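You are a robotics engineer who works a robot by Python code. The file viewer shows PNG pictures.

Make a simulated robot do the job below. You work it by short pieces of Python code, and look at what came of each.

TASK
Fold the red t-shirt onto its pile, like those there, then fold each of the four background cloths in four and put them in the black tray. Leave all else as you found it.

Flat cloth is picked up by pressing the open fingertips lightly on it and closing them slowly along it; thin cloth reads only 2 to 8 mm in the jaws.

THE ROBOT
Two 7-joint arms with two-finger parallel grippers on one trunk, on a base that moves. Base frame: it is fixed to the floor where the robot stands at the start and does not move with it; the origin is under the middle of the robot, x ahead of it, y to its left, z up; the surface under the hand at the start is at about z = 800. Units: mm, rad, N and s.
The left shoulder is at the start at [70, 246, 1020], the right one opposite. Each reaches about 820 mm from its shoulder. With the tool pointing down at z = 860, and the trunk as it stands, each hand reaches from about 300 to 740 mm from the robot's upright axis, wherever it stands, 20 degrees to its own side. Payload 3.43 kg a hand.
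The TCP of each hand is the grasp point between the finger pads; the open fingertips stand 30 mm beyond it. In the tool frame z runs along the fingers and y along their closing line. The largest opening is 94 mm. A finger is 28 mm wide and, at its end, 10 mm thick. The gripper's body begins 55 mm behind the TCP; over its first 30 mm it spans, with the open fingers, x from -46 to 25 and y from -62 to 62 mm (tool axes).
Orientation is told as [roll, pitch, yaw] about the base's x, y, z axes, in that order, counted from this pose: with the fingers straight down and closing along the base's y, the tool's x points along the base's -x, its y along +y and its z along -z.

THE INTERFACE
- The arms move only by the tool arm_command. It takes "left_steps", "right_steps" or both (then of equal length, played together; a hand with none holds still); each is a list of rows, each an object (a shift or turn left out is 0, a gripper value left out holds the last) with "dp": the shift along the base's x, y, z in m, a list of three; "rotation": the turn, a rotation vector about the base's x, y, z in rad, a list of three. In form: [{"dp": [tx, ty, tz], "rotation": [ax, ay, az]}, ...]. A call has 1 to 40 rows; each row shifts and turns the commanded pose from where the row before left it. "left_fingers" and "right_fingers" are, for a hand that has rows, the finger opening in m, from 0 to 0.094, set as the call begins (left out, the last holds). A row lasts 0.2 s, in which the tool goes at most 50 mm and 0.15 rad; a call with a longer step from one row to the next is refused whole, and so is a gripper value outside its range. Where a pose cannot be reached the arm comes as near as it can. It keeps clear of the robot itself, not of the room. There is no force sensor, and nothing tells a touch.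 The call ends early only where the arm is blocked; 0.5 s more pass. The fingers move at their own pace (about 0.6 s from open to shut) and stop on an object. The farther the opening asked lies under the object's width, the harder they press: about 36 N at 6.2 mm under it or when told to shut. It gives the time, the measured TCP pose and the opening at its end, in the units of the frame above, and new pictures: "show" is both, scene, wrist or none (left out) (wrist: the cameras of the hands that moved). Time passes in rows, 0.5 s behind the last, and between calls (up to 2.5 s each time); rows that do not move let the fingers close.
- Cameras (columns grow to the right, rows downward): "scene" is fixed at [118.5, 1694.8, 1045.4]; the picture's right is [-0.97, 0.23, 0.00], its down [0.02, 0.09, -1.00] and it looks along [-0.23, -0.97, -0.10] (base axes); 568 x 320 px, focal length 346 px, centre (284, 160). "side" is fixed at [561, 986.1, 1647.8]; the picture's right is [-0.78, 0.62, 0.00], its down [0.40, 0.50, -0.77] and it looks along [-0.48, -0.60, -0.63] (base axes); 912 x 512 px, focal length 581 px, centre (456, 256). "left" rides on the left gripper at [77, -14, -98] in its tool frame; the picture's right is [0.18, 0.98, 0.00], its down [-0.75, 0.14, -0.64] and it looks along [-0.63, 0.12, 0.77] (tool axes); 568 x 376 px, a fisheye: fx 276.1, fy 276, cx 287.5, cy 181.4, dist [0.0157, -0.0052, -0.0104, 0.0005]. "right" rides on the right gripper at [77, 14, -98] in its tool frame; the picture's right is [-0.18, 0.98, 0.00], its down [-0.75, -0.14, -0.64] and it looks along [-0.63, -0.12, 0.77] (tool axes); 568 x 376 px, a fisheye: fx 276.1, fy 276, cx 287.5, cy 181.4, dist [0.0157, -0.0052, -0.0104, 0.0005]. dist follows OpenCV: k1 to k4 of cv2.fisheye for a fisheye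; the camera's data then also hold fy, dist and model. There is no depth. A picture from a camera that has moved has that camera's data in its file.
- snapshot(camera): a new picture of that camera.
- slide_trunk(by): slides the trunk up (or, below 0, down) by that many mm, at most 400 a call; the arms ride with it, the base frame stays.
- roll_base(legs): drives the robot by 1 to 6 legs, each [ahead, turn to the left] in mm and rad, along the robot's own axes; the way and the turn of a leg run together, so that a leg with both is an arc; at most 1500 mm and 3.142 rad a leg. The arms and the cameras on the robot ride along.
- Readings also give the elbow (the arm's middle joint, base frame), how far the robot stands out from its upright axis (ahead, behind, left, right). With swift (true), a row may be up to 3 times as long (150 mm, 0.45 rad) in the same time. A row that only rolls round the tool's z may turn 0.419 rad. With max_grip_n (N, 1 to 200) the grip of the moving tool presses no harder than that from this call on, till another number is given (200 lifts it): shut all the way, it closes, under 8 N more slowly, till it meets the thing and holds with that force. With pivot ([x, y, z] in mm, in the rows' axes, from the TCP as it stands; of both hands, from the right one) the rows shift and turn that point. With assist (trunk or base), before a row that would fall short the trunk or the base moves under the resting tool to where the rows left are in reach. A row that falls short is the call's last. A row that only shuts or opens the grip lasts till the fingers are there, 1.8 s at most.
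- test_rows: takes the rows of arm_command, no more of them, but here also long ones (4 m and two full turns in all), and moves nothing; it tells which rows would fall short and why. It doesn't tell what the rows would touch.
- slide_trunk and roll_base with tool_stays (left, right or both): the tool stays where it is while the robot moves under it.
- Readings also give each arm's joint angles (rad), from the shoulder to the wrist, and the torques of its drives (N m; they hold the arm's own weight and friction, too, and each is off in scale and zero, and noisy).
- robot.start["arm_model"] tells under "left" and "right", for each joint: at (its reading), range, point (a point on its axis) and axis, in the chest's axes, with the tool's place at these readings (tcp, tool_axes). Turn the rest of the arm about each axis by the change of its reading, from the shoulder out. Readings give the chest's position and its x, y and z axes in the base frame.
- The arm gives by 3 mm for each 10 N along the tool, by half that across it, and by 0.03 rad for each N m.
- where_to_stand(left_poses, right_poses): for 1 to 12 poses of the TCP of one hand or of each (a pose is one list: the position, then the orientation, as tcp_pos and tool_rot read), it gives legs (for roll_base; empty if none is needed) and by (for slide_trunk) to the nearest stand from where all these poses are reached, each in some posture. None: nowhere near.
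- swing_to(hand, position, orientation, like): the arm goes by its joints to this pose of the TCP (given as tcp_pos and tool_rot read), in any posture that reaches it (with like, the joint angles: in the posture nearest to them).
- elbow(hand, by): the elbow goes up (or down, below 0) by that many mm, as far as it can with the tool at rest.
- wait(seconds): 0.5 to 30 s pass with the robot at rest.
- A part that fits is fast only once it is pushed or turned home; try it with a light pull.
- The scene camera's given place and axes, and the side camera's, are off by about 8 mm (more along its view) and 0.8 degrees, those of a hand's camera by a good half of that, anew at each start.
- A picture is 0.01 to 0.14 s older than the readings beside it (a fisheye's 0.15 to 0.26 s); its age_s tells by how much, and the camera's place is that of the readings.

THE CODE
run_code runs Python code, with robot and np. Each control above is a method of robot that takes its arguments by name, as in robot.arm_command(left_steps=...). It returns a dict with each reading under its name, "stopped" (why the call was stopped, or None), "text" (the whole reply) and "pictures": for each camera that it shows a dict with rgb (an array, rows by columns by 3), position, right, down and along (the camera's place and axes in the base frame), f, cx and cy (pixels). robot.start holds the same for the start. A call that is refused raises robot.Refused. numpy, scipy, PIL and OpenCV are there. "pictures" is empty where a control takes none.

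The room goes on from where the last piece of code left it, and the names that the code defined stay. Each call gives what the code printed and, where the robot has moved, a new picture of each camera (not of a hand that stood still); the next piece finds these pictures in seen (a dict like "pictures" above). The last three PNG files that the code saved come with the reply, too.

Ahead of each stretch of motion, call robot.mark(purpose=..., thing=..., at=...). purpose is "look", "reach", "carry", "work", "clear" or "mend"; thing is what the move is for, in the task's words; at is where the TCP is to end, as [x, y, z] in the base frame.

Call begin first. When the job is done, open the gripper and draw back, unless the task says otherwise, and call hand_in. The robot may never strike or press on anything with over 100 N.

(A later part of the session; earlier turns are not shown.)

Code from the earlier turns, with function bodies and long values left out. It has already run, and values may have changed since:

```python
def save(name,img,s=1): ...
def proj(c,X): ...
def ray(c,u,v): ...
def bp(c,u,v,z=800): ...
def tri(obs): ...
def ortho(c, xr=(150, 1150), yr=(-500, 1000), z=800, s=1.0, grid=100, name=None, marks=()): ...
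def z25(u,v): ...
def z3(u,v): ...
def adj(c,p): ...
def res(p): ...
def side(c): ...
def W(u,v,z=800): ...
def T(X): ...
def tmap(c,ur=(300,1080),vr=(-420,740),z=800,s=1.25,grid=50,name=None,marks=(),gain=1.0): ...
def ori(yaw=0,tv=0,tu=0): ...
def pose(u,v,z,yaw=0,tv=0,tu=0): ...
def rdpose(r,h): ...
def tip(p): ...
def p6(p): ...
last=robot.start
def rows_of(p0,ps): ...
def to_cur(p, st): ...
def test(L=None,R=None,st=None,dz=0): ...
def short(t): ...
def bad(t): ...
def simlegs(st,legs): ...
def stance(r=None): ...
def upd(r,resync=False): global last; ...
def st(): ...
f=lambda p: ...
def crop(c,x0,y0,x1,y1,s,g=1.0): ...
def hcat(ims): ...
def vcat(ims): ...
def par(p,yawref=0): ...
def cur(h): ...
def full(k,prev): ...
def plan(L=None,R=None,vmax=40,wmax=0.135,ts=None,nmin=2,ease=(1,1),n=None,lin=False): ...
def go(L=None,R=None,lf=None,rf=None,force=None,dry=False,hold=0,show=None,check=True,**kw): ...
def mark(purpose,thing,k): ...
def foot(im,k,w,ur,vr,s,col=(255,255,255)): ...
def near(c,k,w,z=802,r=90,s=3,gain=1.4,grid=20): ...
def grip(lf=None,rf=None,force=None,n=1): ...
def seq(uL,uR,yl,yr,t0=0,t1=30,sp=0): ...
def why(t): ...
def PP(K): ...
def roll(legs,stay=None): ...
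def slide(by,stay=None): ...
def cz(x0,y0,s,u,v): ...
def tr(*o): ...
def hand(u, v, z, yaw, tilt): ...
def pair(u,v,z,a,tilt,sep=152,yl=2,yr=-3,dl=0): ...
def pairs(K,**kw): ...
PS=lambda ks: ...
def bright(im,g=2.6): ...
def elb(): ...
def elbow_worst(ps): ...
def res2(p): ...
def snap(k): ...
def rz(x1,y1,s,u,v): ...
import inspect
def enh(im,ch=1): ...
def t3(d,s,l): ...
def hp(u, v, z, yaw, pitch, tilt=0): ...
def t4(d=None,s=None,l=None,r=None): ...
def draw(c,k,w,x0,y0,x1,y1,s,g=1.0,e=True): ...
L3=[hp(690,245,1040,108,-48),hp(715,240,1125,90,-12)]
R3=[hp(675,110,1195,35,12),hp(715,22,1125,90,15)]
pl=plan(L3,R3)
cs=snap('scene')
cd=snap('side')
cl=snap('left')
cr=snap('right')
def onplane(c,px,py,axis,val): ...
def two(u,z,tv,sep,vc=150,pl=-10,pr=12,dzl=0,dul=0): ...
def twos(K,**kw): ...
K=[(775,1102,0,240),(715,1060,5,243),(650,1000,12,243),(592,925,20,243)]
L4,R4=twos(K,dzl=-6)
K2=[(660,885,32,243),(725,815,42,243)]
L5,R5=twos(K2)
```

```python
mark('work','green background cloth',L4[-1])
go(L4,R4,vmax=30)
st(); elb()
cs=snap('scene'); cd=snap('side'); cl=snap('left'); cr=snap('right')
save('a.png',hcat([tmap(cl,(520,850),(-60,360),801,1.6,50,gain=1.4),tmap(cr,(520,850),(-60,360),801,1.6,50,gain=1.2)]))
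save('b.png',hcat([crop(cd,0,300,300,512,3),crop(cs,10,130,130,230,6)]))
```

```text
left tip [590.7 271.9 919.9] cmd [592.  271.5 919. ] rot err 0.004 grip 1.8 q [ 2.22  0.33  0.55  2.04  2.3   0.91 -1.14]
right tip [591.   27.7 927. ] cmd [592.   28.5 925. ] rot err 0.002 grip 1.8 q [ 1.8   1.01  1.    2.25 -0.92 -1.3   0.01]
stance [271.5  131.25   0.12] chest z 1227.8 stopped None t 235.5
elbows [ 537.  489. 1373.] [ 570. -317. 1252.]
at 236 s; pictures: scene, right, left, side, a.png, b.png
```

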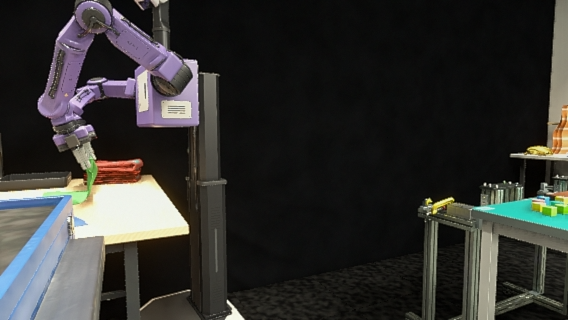

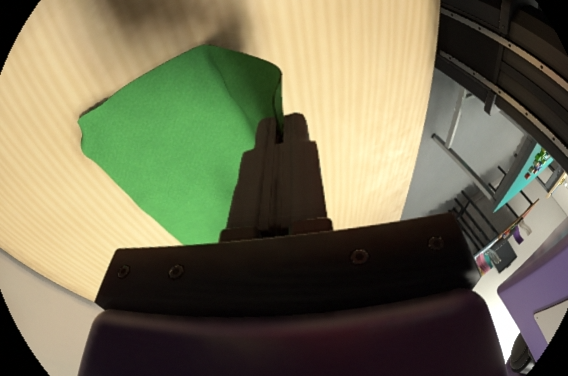

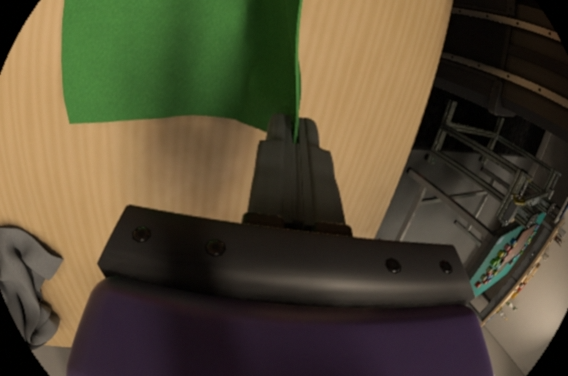

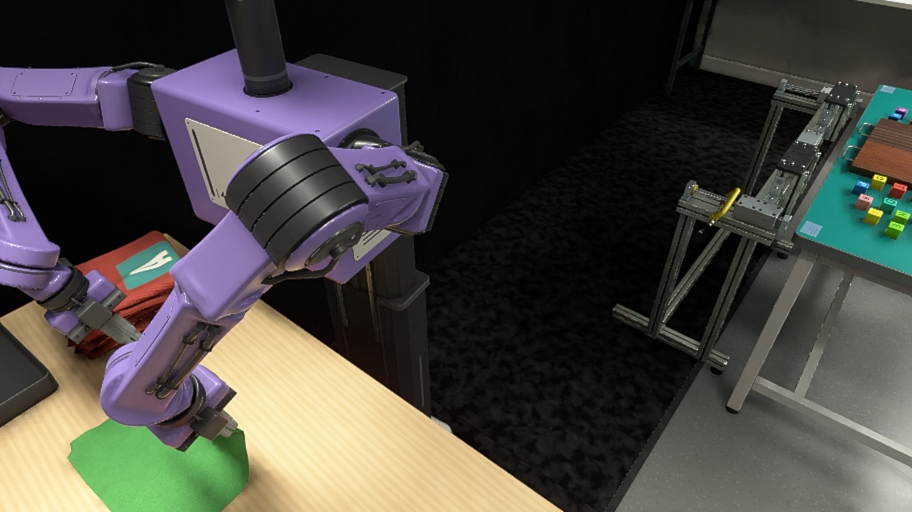

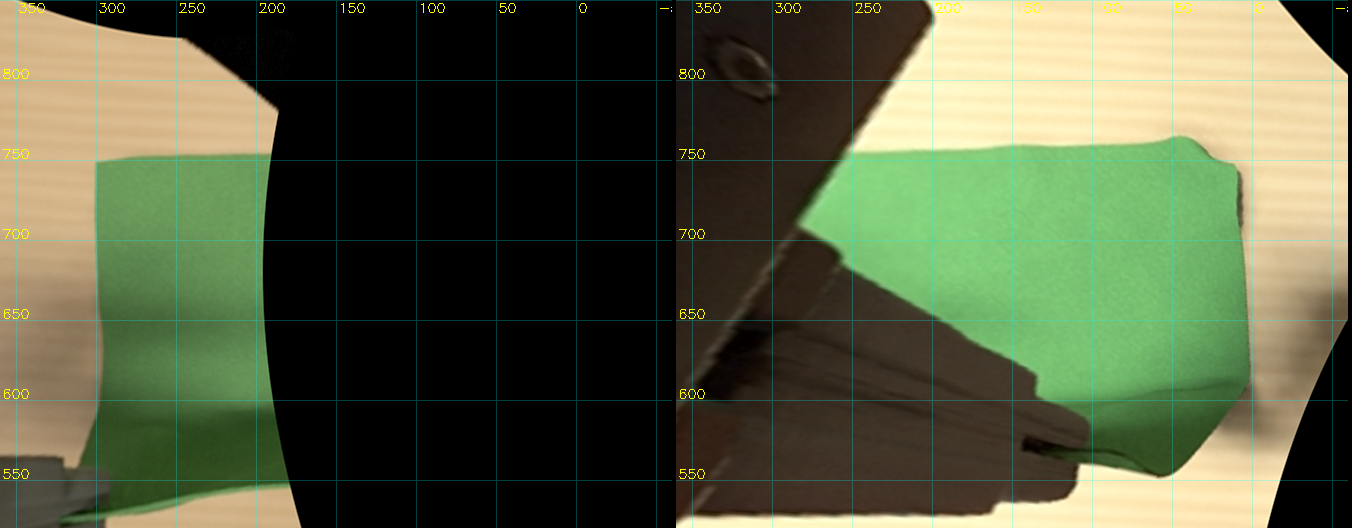

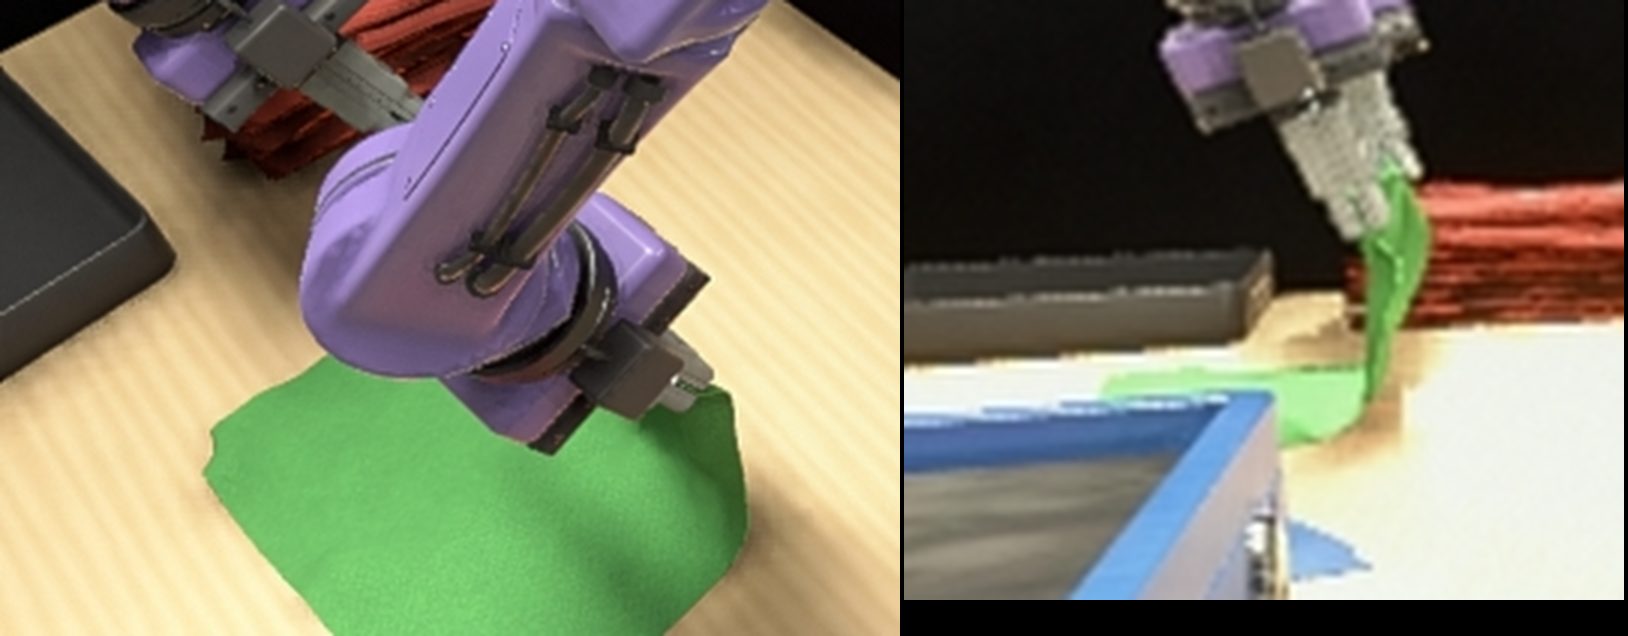

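```python
K2=[(630,912,26,248),(685,868,35,255),(736,817,42,260)]
L5,R5=twos(K2,vc=151,dul=-8)
mark('work','green background cloth',L5[-1])
go(L5,R5,vmax=28)
st(); elb()
cs=snap('scene'); cd=snap('side'); cl=snap('left'); cr=snap('right')
save('a.png',hcat([tmap(cl,(540,850),(-60,360),803,1.6,50,gain=1.4),tmap(cr,(540,850),(-60,360),803,1.6,50,gain=1.2)]))
save('b.png',hcat([crop(cd,0,300,300,512,3),crop(cs,10,130,130,230,6)]))
```

```text
left tip [725.5 279.  819.7] cmd [728. 281. 817.] rot err 0.007 grip 1.8 q [ 1.41 -0.08  0.51  0.56  2.21  1.98 -1.98]
right tip [734.8  22.7 817.4] cmd [736.  21. 817.] rot err 0.006 grip 1.8 q [ 1.38  0.46  1.07  1.02 -0.24 -1.78 -0.48]
stance [271.5  131.25   0.12] chest z 1227.6 stopped None t 238.5
elbows [ 591.  381. 1155.] [ 643. -177. 1160.]
at 238 s; pictures: scene, right, left, side, a.png, b.png
```

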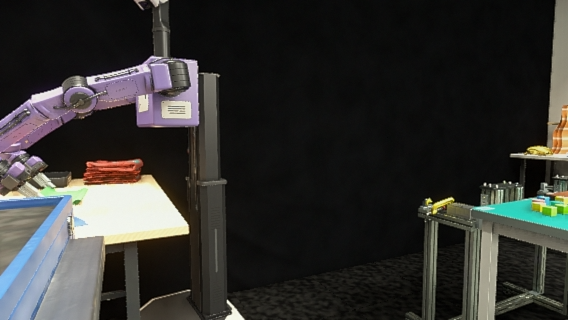

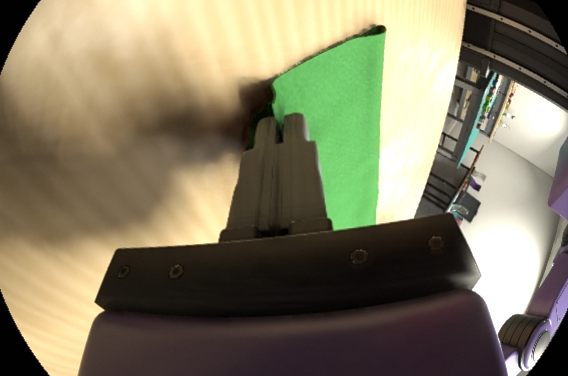

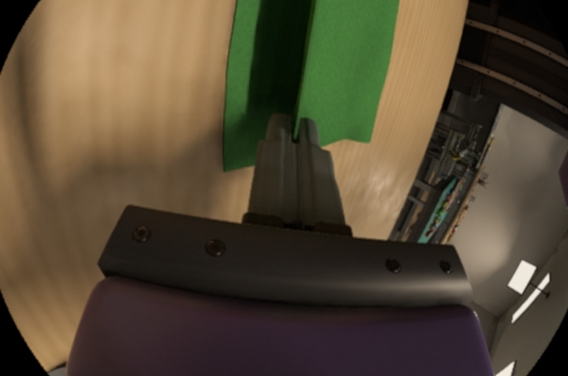

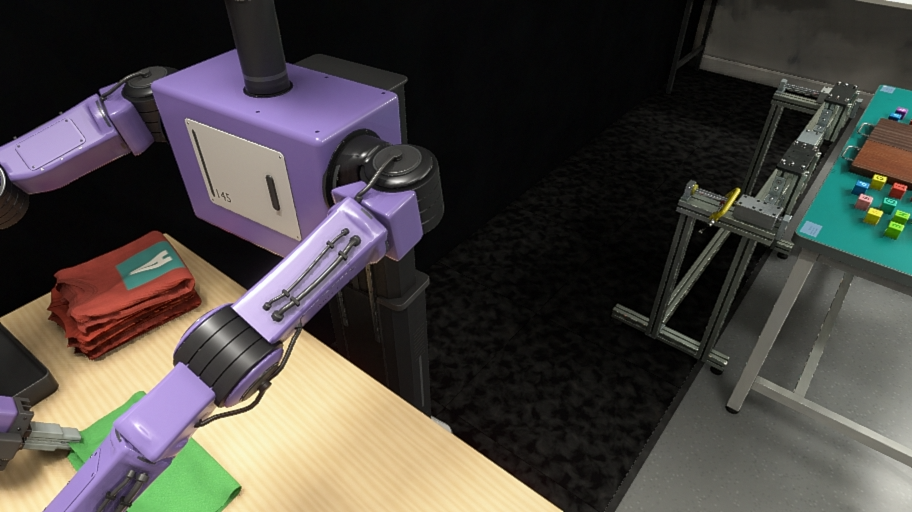

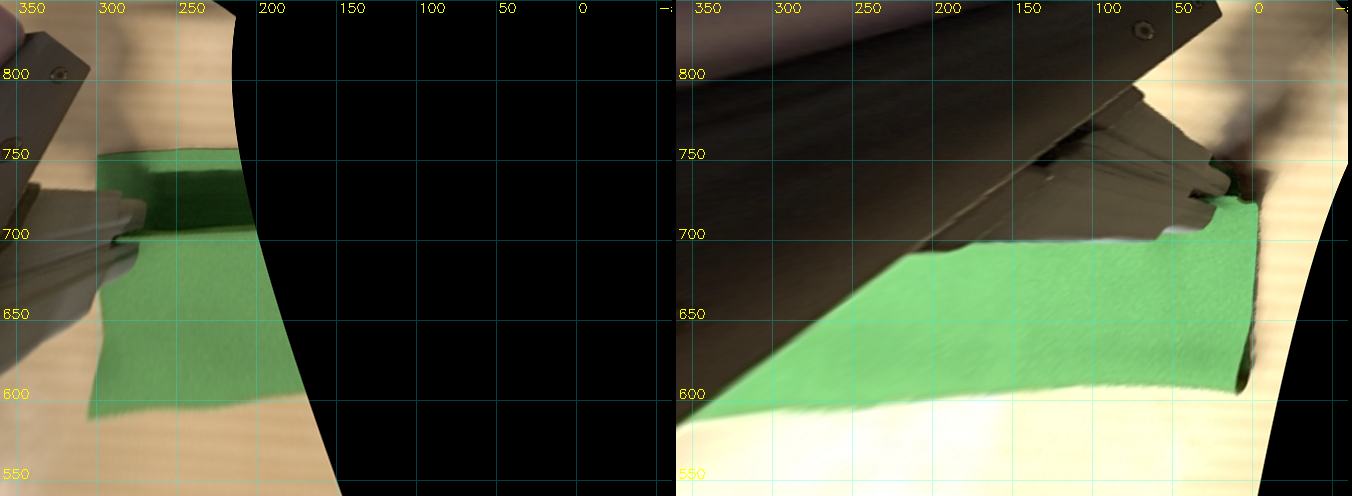

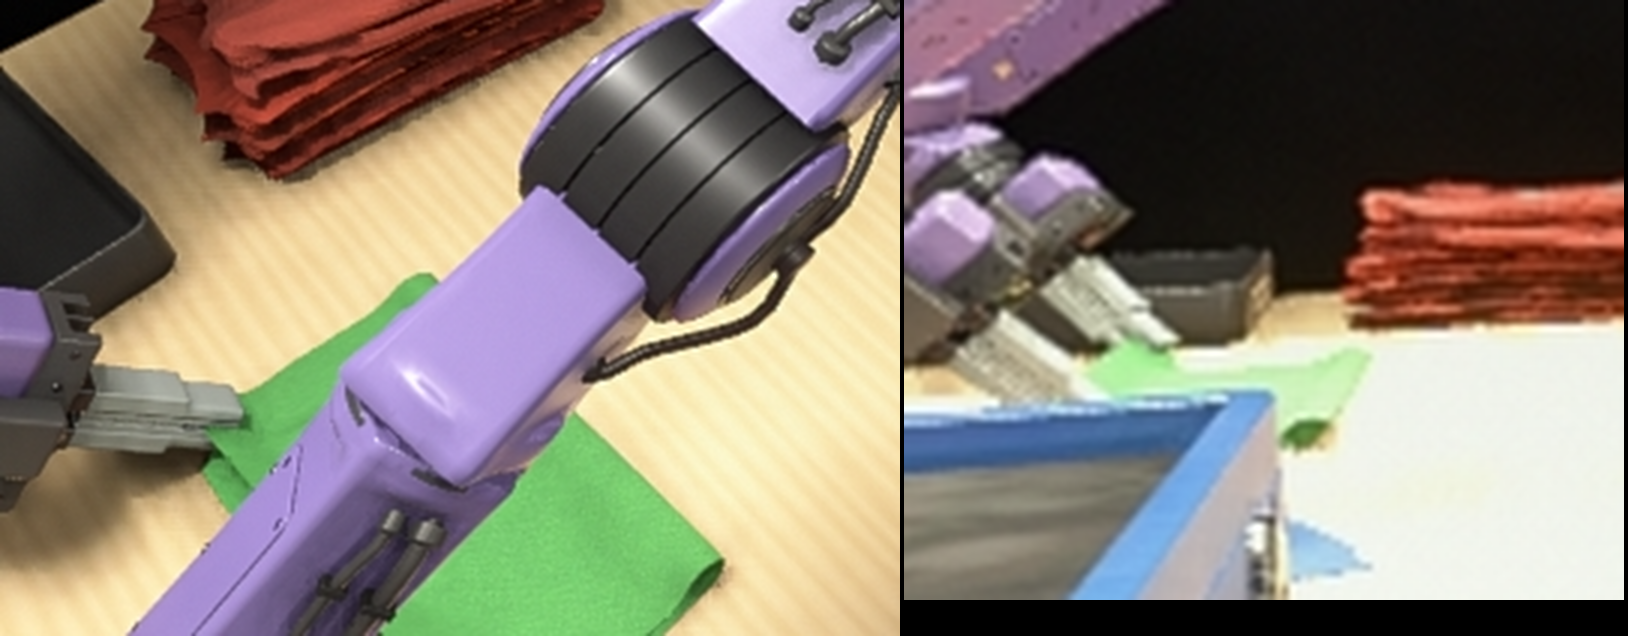

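```python
import types
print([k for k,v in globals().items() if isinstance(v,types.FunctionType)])
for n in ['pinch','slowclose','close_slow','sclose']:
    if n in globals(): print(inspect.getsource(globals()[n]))
K3=[(748,826,40,262),(762,862,28,264)]
L6,R6=twos(K3,vc=151,dul=-8)
L7=[hp(735,360,960,90,-10,5)]
R7=[hp(735,75,900,50,5,10),hp(682,148,860,3,0),hp(678,151,800,0,0)]
print(test(PS(L6+L7*3),PS(R6+R7)),elbow_worst(PS(R6+R7)))
```

```text
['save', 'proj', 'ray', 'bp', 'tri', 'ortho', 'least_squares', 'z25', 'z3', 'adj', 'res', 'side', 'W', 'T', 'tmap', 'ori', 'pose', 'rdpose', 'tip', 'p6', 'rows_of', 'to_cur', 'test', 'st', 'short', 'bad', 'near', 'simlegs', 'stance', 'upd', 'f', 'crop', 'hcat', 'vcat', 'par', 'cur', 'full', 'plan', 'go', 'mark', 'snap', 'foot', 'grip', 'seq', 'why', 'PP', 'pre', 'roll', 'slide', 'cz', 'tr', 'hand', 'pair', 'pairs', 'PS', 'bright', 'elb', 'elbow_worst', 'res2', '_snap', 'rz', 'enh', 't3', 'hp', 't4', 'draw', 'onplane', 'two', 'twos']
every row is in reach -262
at 238 s; pictures: scene, side
```

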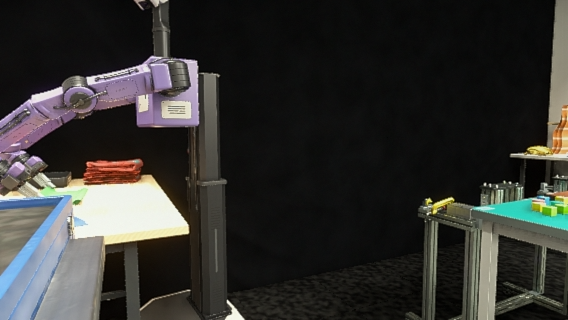

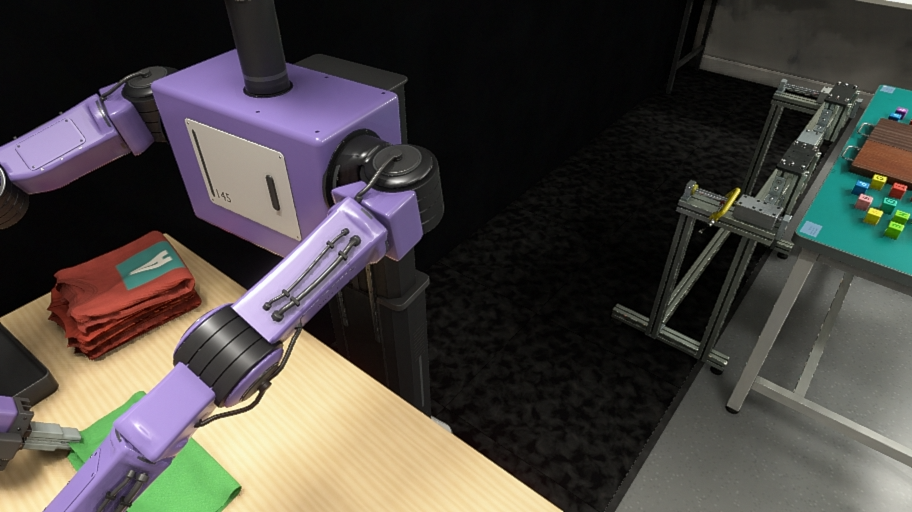

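```python
mark('clear','green background cloth',L6[-1])
La,Ra=twos([(741,817,42,262)],vc=151,dul=-6)
go(La,Ra,lf=16,rf=16,vmax=10)
L6,R6=twos([(754,826,39,264),(768,862,26,268)],vc=151,dul=-6)
go(L6,R6,vmax=25,ease=(1,0))
L7=[hp(720,380,930,90,-5,10),hp(650,470,960,90,0,0),hp(620,520,965,90,0,0)]
R7=[hp(745,60,900,60,5,12),hp(705,120,895,20,0,3),hp(680,150,868,0,0)]
mark('reach','green background cloth',R7[-1])
go(L7,R7,lf=50,rf=74,vmax=45,ease=(0,1))
st(); elb()
cs=snap('scene'); cd=snap('side'); cl=snap('left'); cr=snap('right')
save('a.png',hcat([tmap(cd,(540,850),(-60,360),803,1.6,50,gain=1.0),tmap(cr,(540,850),(-60,360),803,1.6,50,gain=1.2)]))
save('b.png',hcat([crop(cd,0,300,300,512,3),crop(cs,10,130,130,230,6)]))
```

```text
left tip [618.6 521.1 967.6] cmd [620. 520. 965.] rot err 0.004 grip 49.8 q [ 2.79  0.67 -0.1   2.19  1.95  0.83 -1.44]
right tip [678.  150.2 868.5] cmd [680. 150. 868.] rot err 0.002 grip 73.9 q [ 2.01  0.09  0.72  1.84 -1.   -0.86  1.74]
stance [271.5  131.25   0.12] chest z 1229.1 stopped None t 243.9
elbows [ 394.  579. 1428.] [ 638.  -78. 1326.]
at 244 s; pictures: scene, right, left, side, a.png, b.png
```

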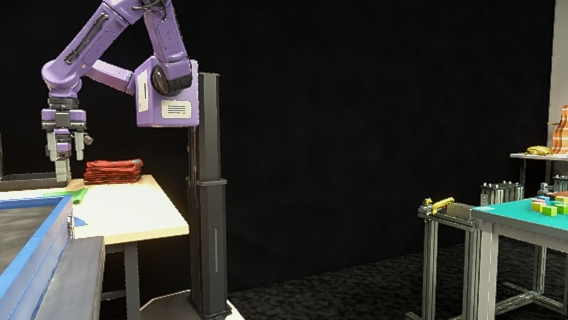

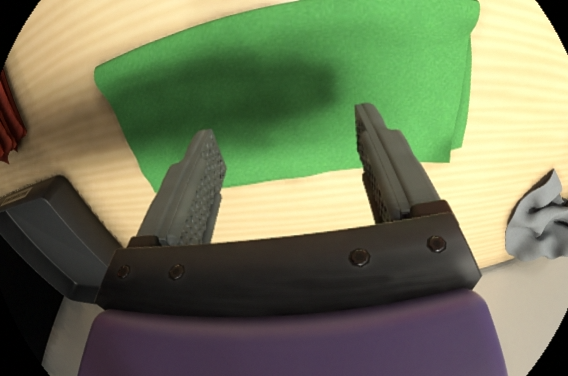

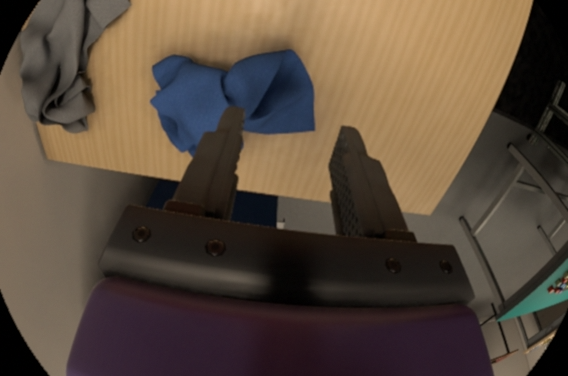

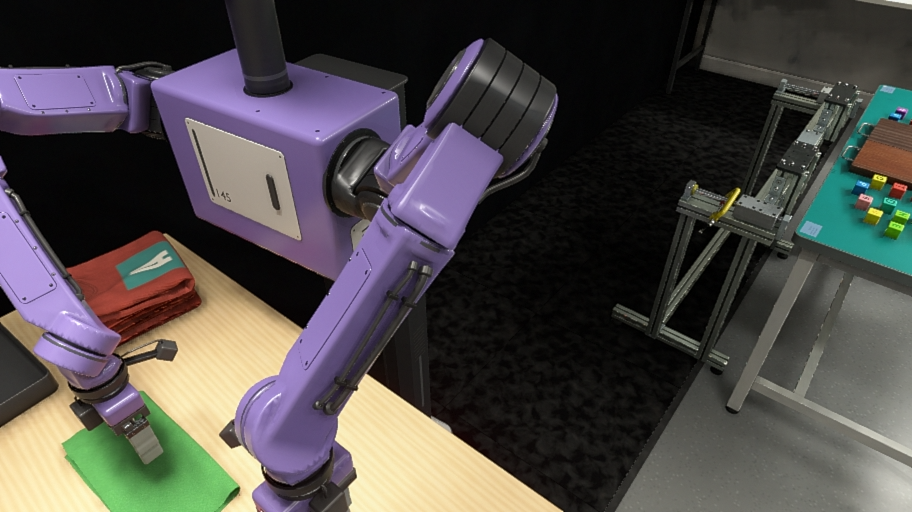

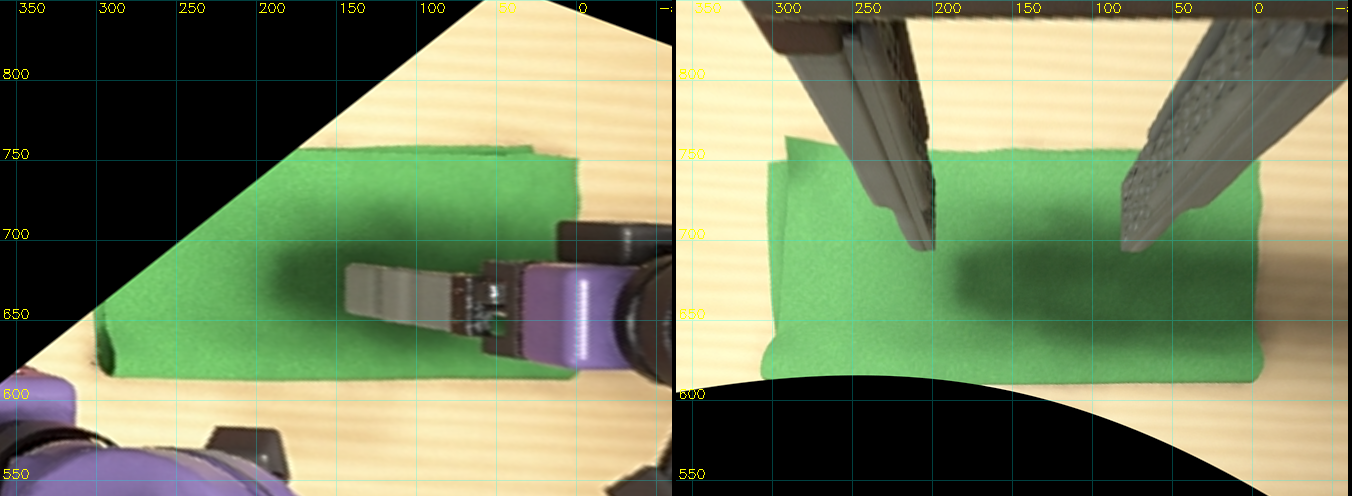

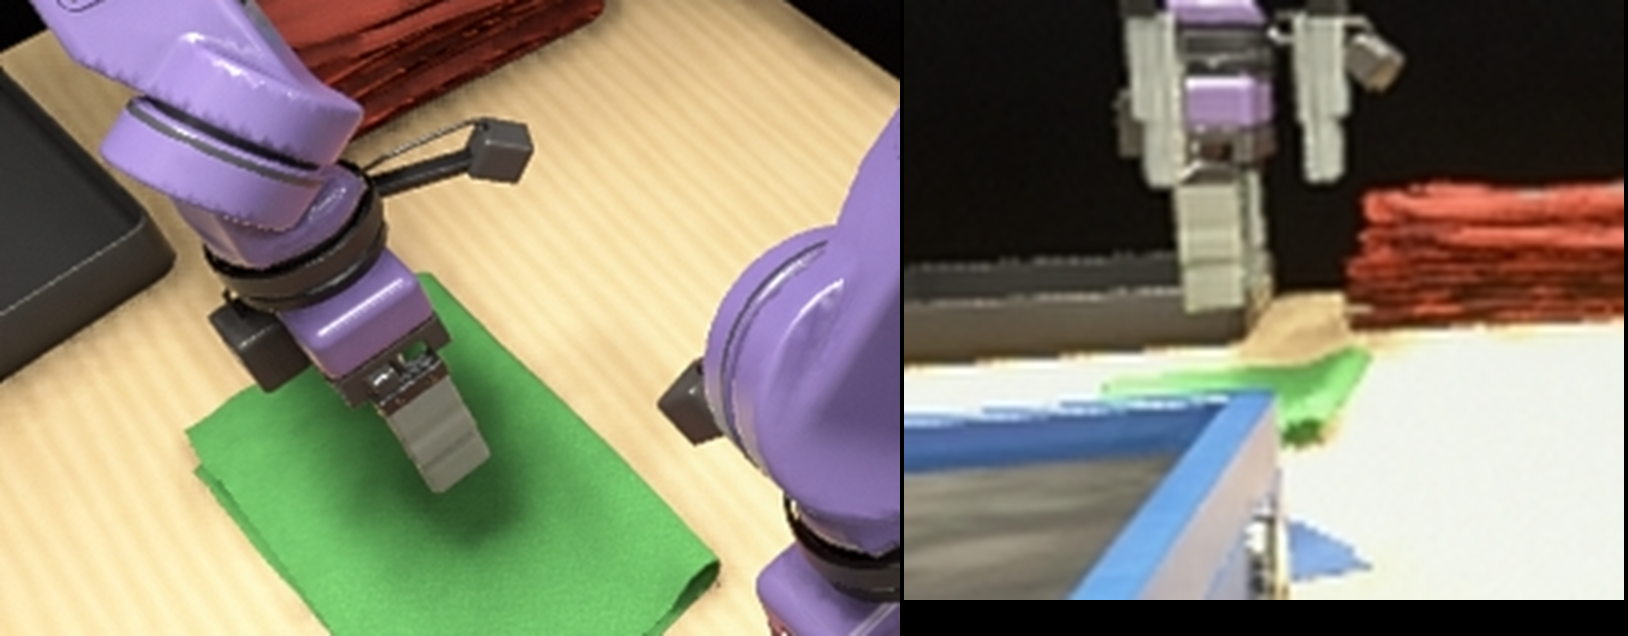

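```python
k=hp(682,150,798.5,0,0)
mark('reach','green background cloth',k)
go(None,[hp(683,150,825,0,0),k],vmax=22)
st()
p=rdpose(last,'right'); print([T(p[0]+p[1].apply([0,s*40,30])).round(1) for s in(1,-1)], last['right_joint torques'] if 'right_joint torques' in last else [k for k in last if 'torq' in k])
```

```text
left tip [618.  520.9 968. ] cmd [620. 520. 965.] rot err 0.004 grip 49.8 q [ 2.79  0.66 -0.1   2.19  1.95  0.83 -1.44]
right tip [682.7 151.3 802.1] cmd [682.  150.  798.5] rot err 0.001 grip 73.8 q [ 1.85  0.01  0.64  1.72 -1.11 -0.75  1.74]
stance [271.5  131.25   0.12] chest z 1230.0 stopped None t 245.4
[array([682.7, 191.3, 802.1]), array([682.7, 111.3, 802.1])] [12.65, 0.44, 3.28, 0.01, 0.22, 0.16, -0.01]
at 245 s; pictures: scene, right, side
```

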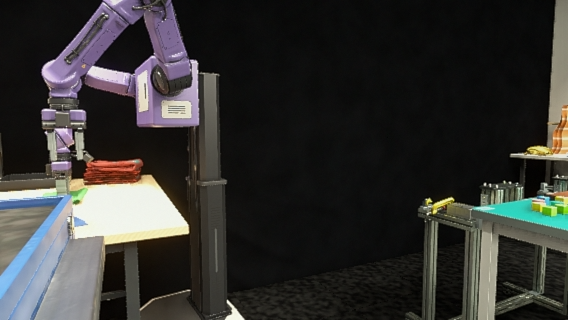

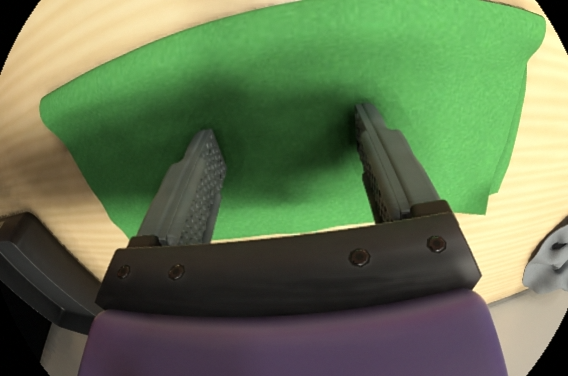

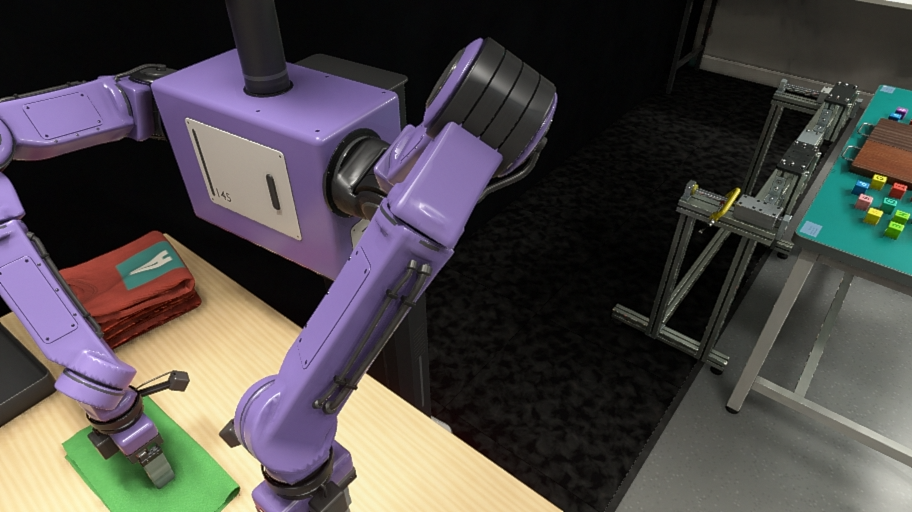

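```python
mark('work','green background cloth',k)
grip(None,0,7); st()
cs=snap('scene'); cd=snap('side'); cr=snap('right')
save('a.png',hcat([tmap(cd,(540,850),(-60,360),803,1.6,50,gain=1.0),tmap(cr,(540,850),(-60,360),803,1.6,50,gain=1.2)]))
save('b.png',hcat([crop(cd,0,300,300,512,3),crop(cs,10,130,130,230,6)]))
```

```text
left tip [618.3 520.7 967.9] cmd [620. 520. 965.] rot err 0.004 grip 49.8 q [ 2.79  0.67 -0.1   2.19  1.95  0.83 -1.44]
right tip [682.6 150.9 802.1] cmd [682.  150.  798.5] rot err 0.002 grip 7.7 q [ 1.86  0.    0.64  1.72 -1.1  -0.74  1.74]
stance [271.5  131.25   0.12] chest z 1229.8 stopped None t 250.9
at 251 s; pictures: scene, right, side, a.png, b.png
```

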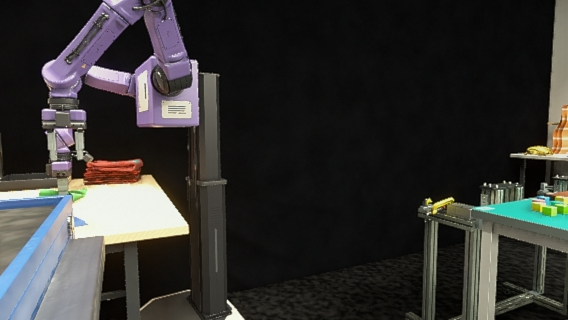

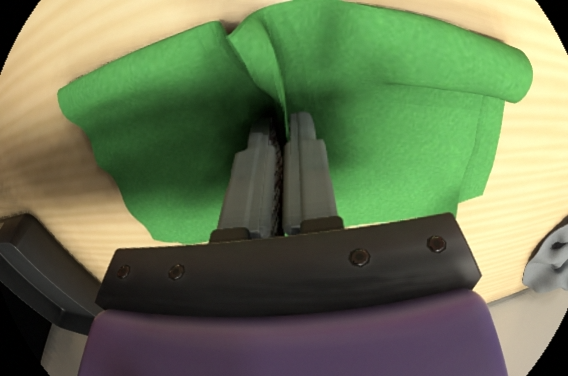

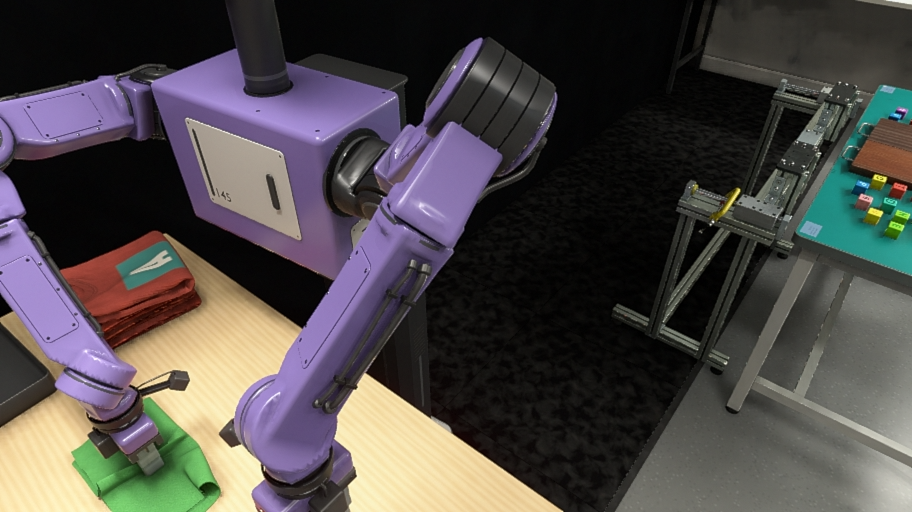

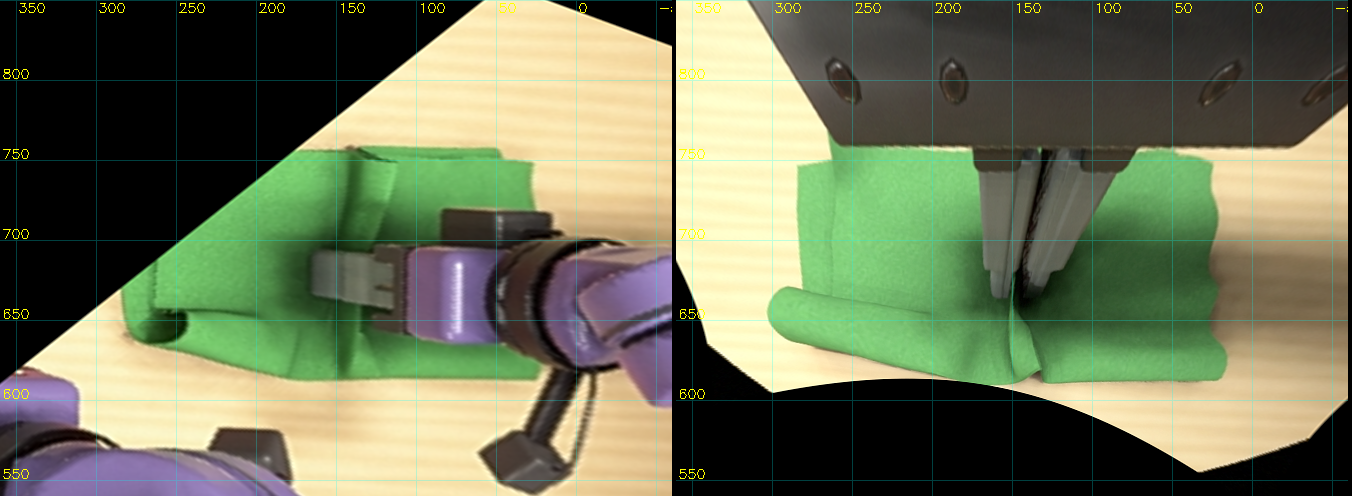

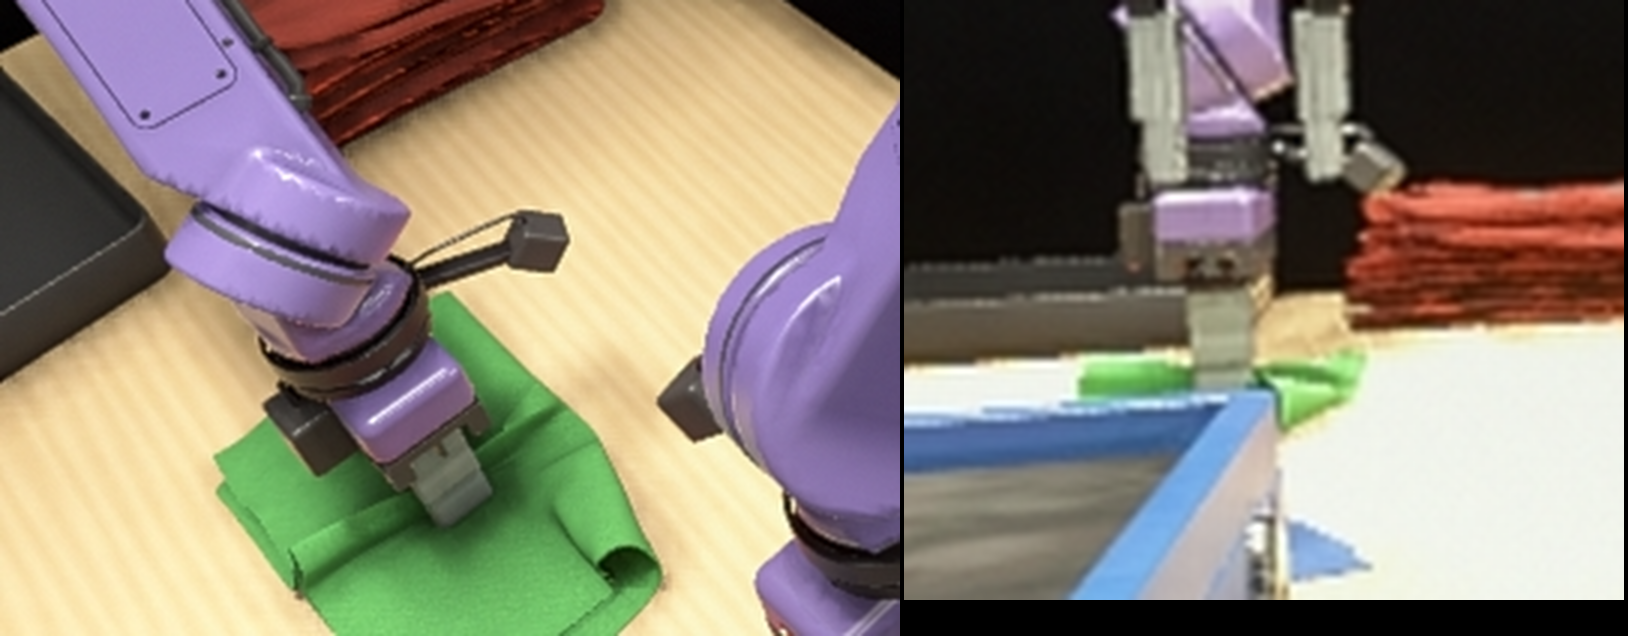

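```python
R8=[hp(682,150,850,0,0),hp(700,120,955,0,0)]
R9=[hp(790,-120,985,0,0,-5),hp(828,-290,965,0,0,-15)]
R10=[hp(828,-305,935,0,0,-18),hp(828,-260,900,0,0,-26),hp(828,-185,822,0,0,-40)]
print(np.round(R10[-1],1))
print(test(None,PS(R8+R9+R10)),[elbow_worst(PS([k])) for k in R8+R9+R10])
grip(None,0,40); print(last['right_grip_width'])
mark('carry','green background cloth',R8[-1])
go(None,R8,vmax=28)
st(); elb()
cs=snap('scene'); cd=snap('side'); cr=snap('right')
save('b.png',hcat([crop(cd,0,300,300,512,3),crop(cs,10,110,130,210,6)]))
```

```text
[ 828. -185.  822.    0.    0.  -40.]
every row is in reach [-178, -209, -333, -355, -353, -329, -250]
7.7
left tip [618.6 521.1 967.6] cmd [620. 520. 965.] rot err 0.004 grip 49.8 q [ 2.79  0.67 -0.1   2.19  1.95  0.83 -1.44]
right tip [698.5 121.6 954.8] cmd [700. 120. 955.] rot err 0.005 grip 2.9 q [ 2.19  0.27  0.78  1.94 -0.82 -1.03  1.64]
stance [271.5  131.25   0.12] chest z 1227.9 stopped None t 253.3
elbows [ 393.  575. 1426.] [ 617. -131. 1375.]
at 254 s; pictures: scene, right, side, b.png
```

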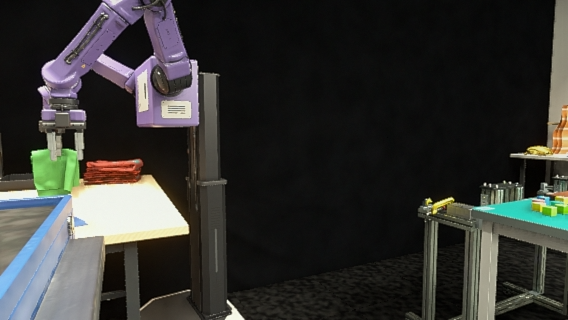

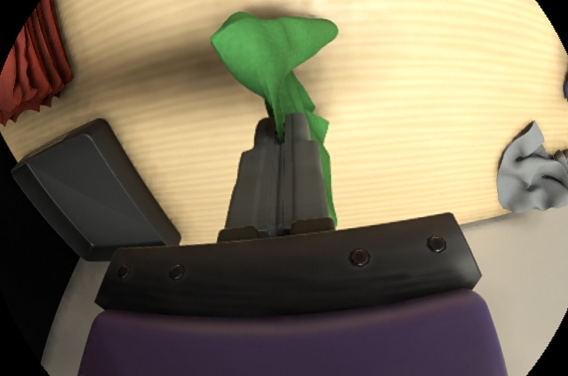

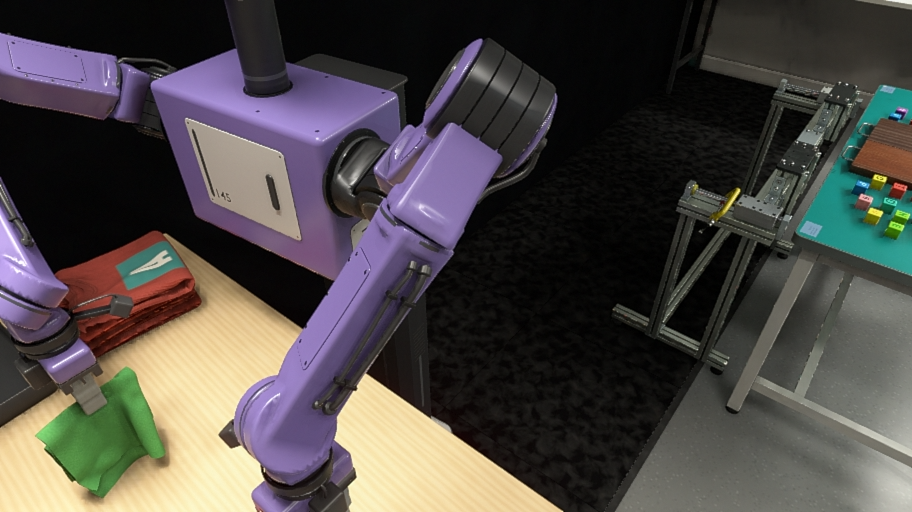

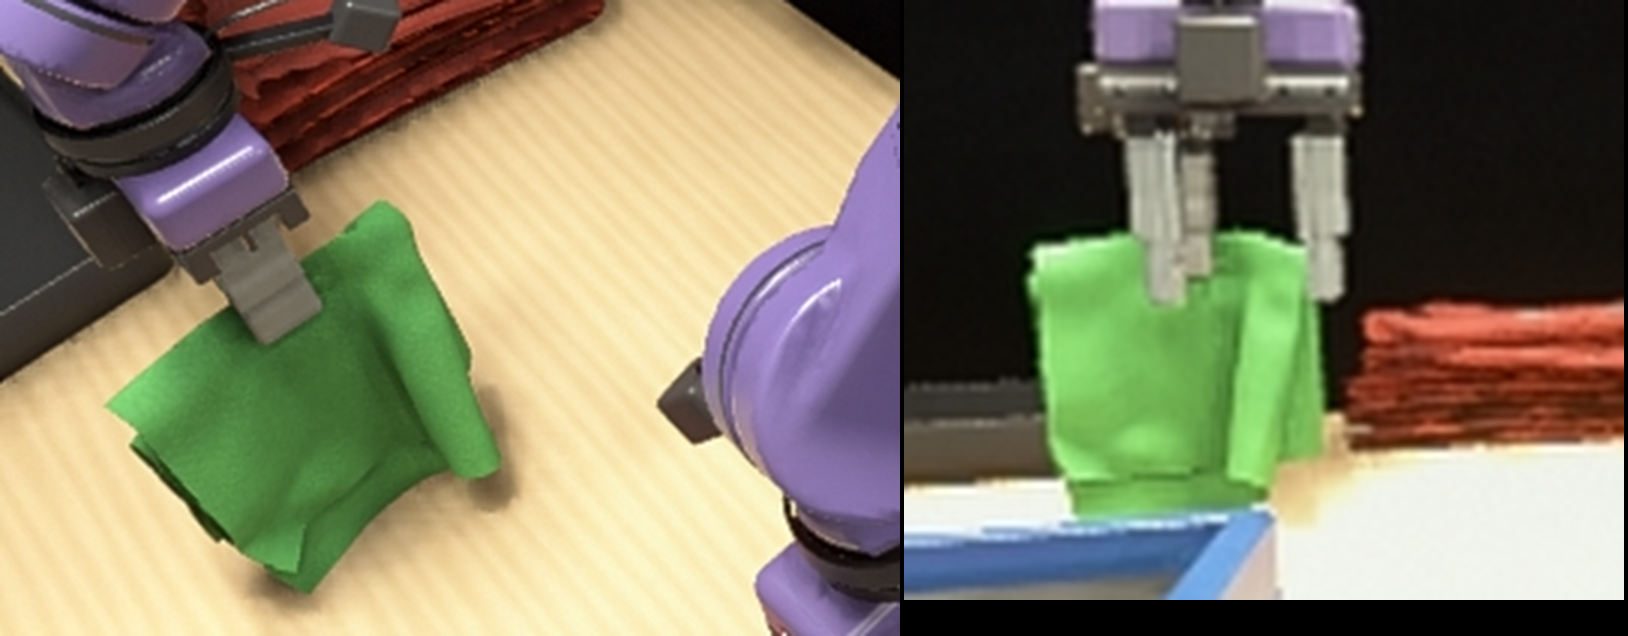

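```python
save('a.png',hcat([tmap(cr,(660,1000),(-420,-60),848,1.8,50,gain=2.0),tmap(cd,(660,1000),(-420,-60),848,1.8,50,gain=2.0)]))
save('b.png',crop(cr,0,100,200,280,5,2.0))
```

```text
at 254 s; pictures: a.png, b.png
```

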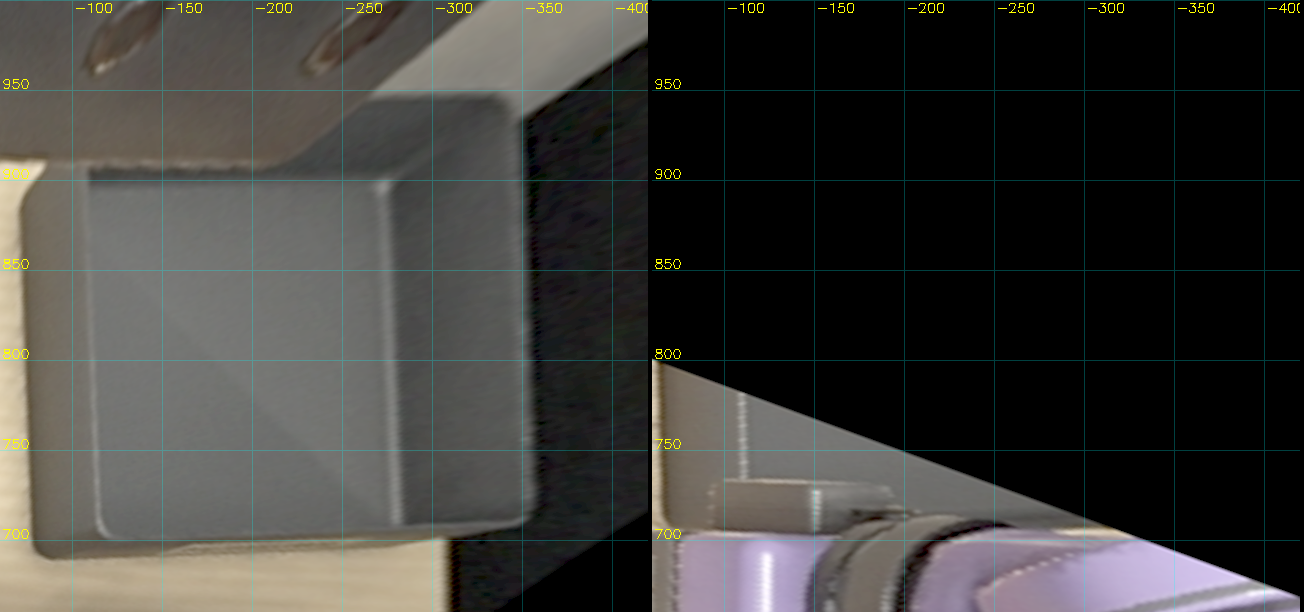

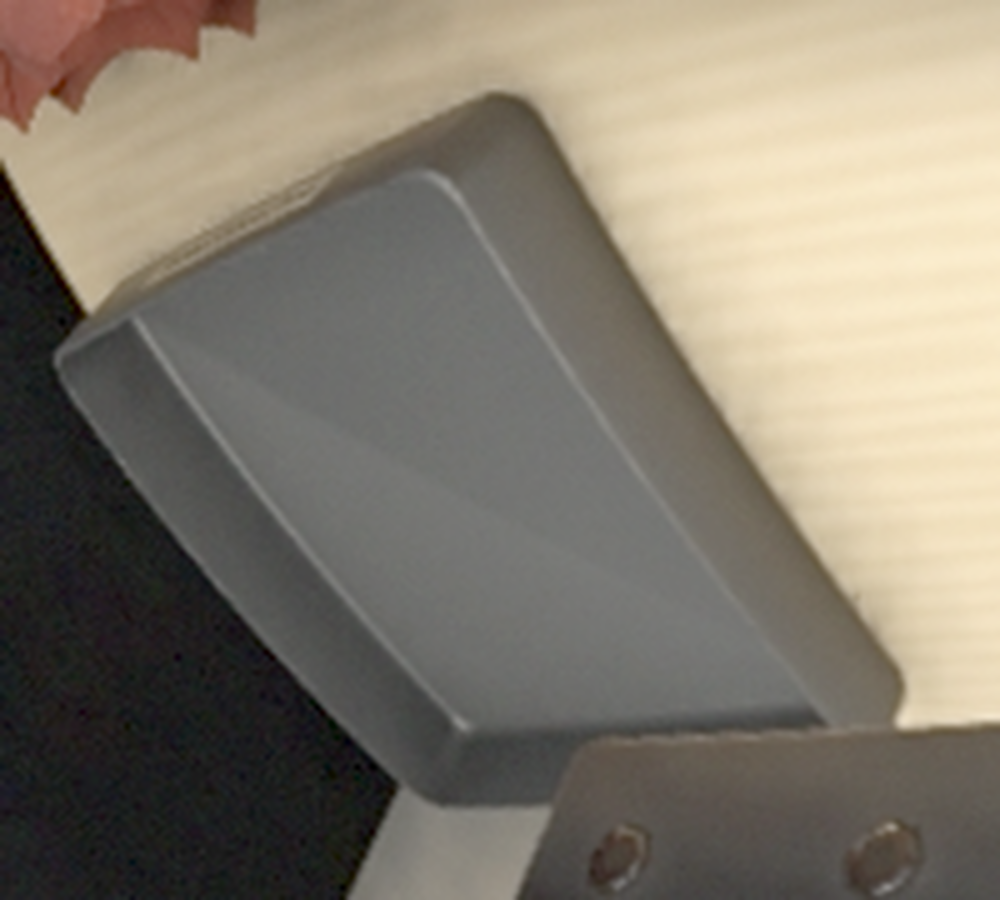

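```python
R9=[hp(765,-30,1005,0,0,-10),hp(815,-215,1005,0,0,-26),hp(825,-310,965,0,0,-35)]
R10=[hp(825,-275,925,0,0,-36),hp(825,-220,880,0,0,-36),hp(825,-174,830,0,0,-35)]
print([elbow_worst(PS([k])) for k in R9+R10])
mark('carry','green background cloth',R10[-1])
go(None,R9,vmax=42)
st(); elb()
cs=snap('scene'); cd=snap('side'); cr=snap('right')
save('b.png',hcat([crop(cd,0,200,200,440,3),crop(cs,0,110,120,210,6)]))
```

```text
[-282, -328, -342, -325, -294, -260]
left tip [618.8 520.9 967.6] cmd [620. 520. 965.] rot err 0.004 grip 49.8 q [ 2.79  0.67 -0.1   2.19  1.95  0.83 -1.44]
right tip [ 824.8 -309.4  963.6] cmd [ 825. -310.  965.] rot err 0.004 grip 2.9 q [ 2.28  0.76  0.27  1.64 -1.14 -1.45  1.16]
stance [271.5  131.25   0.12] chest z 1228.0 stopped None t 257.6
elbows [ 393.  575. 1426.] [ 573. -273. 1344.]
at 258 s; pictures: scene, right, side, b.png
```

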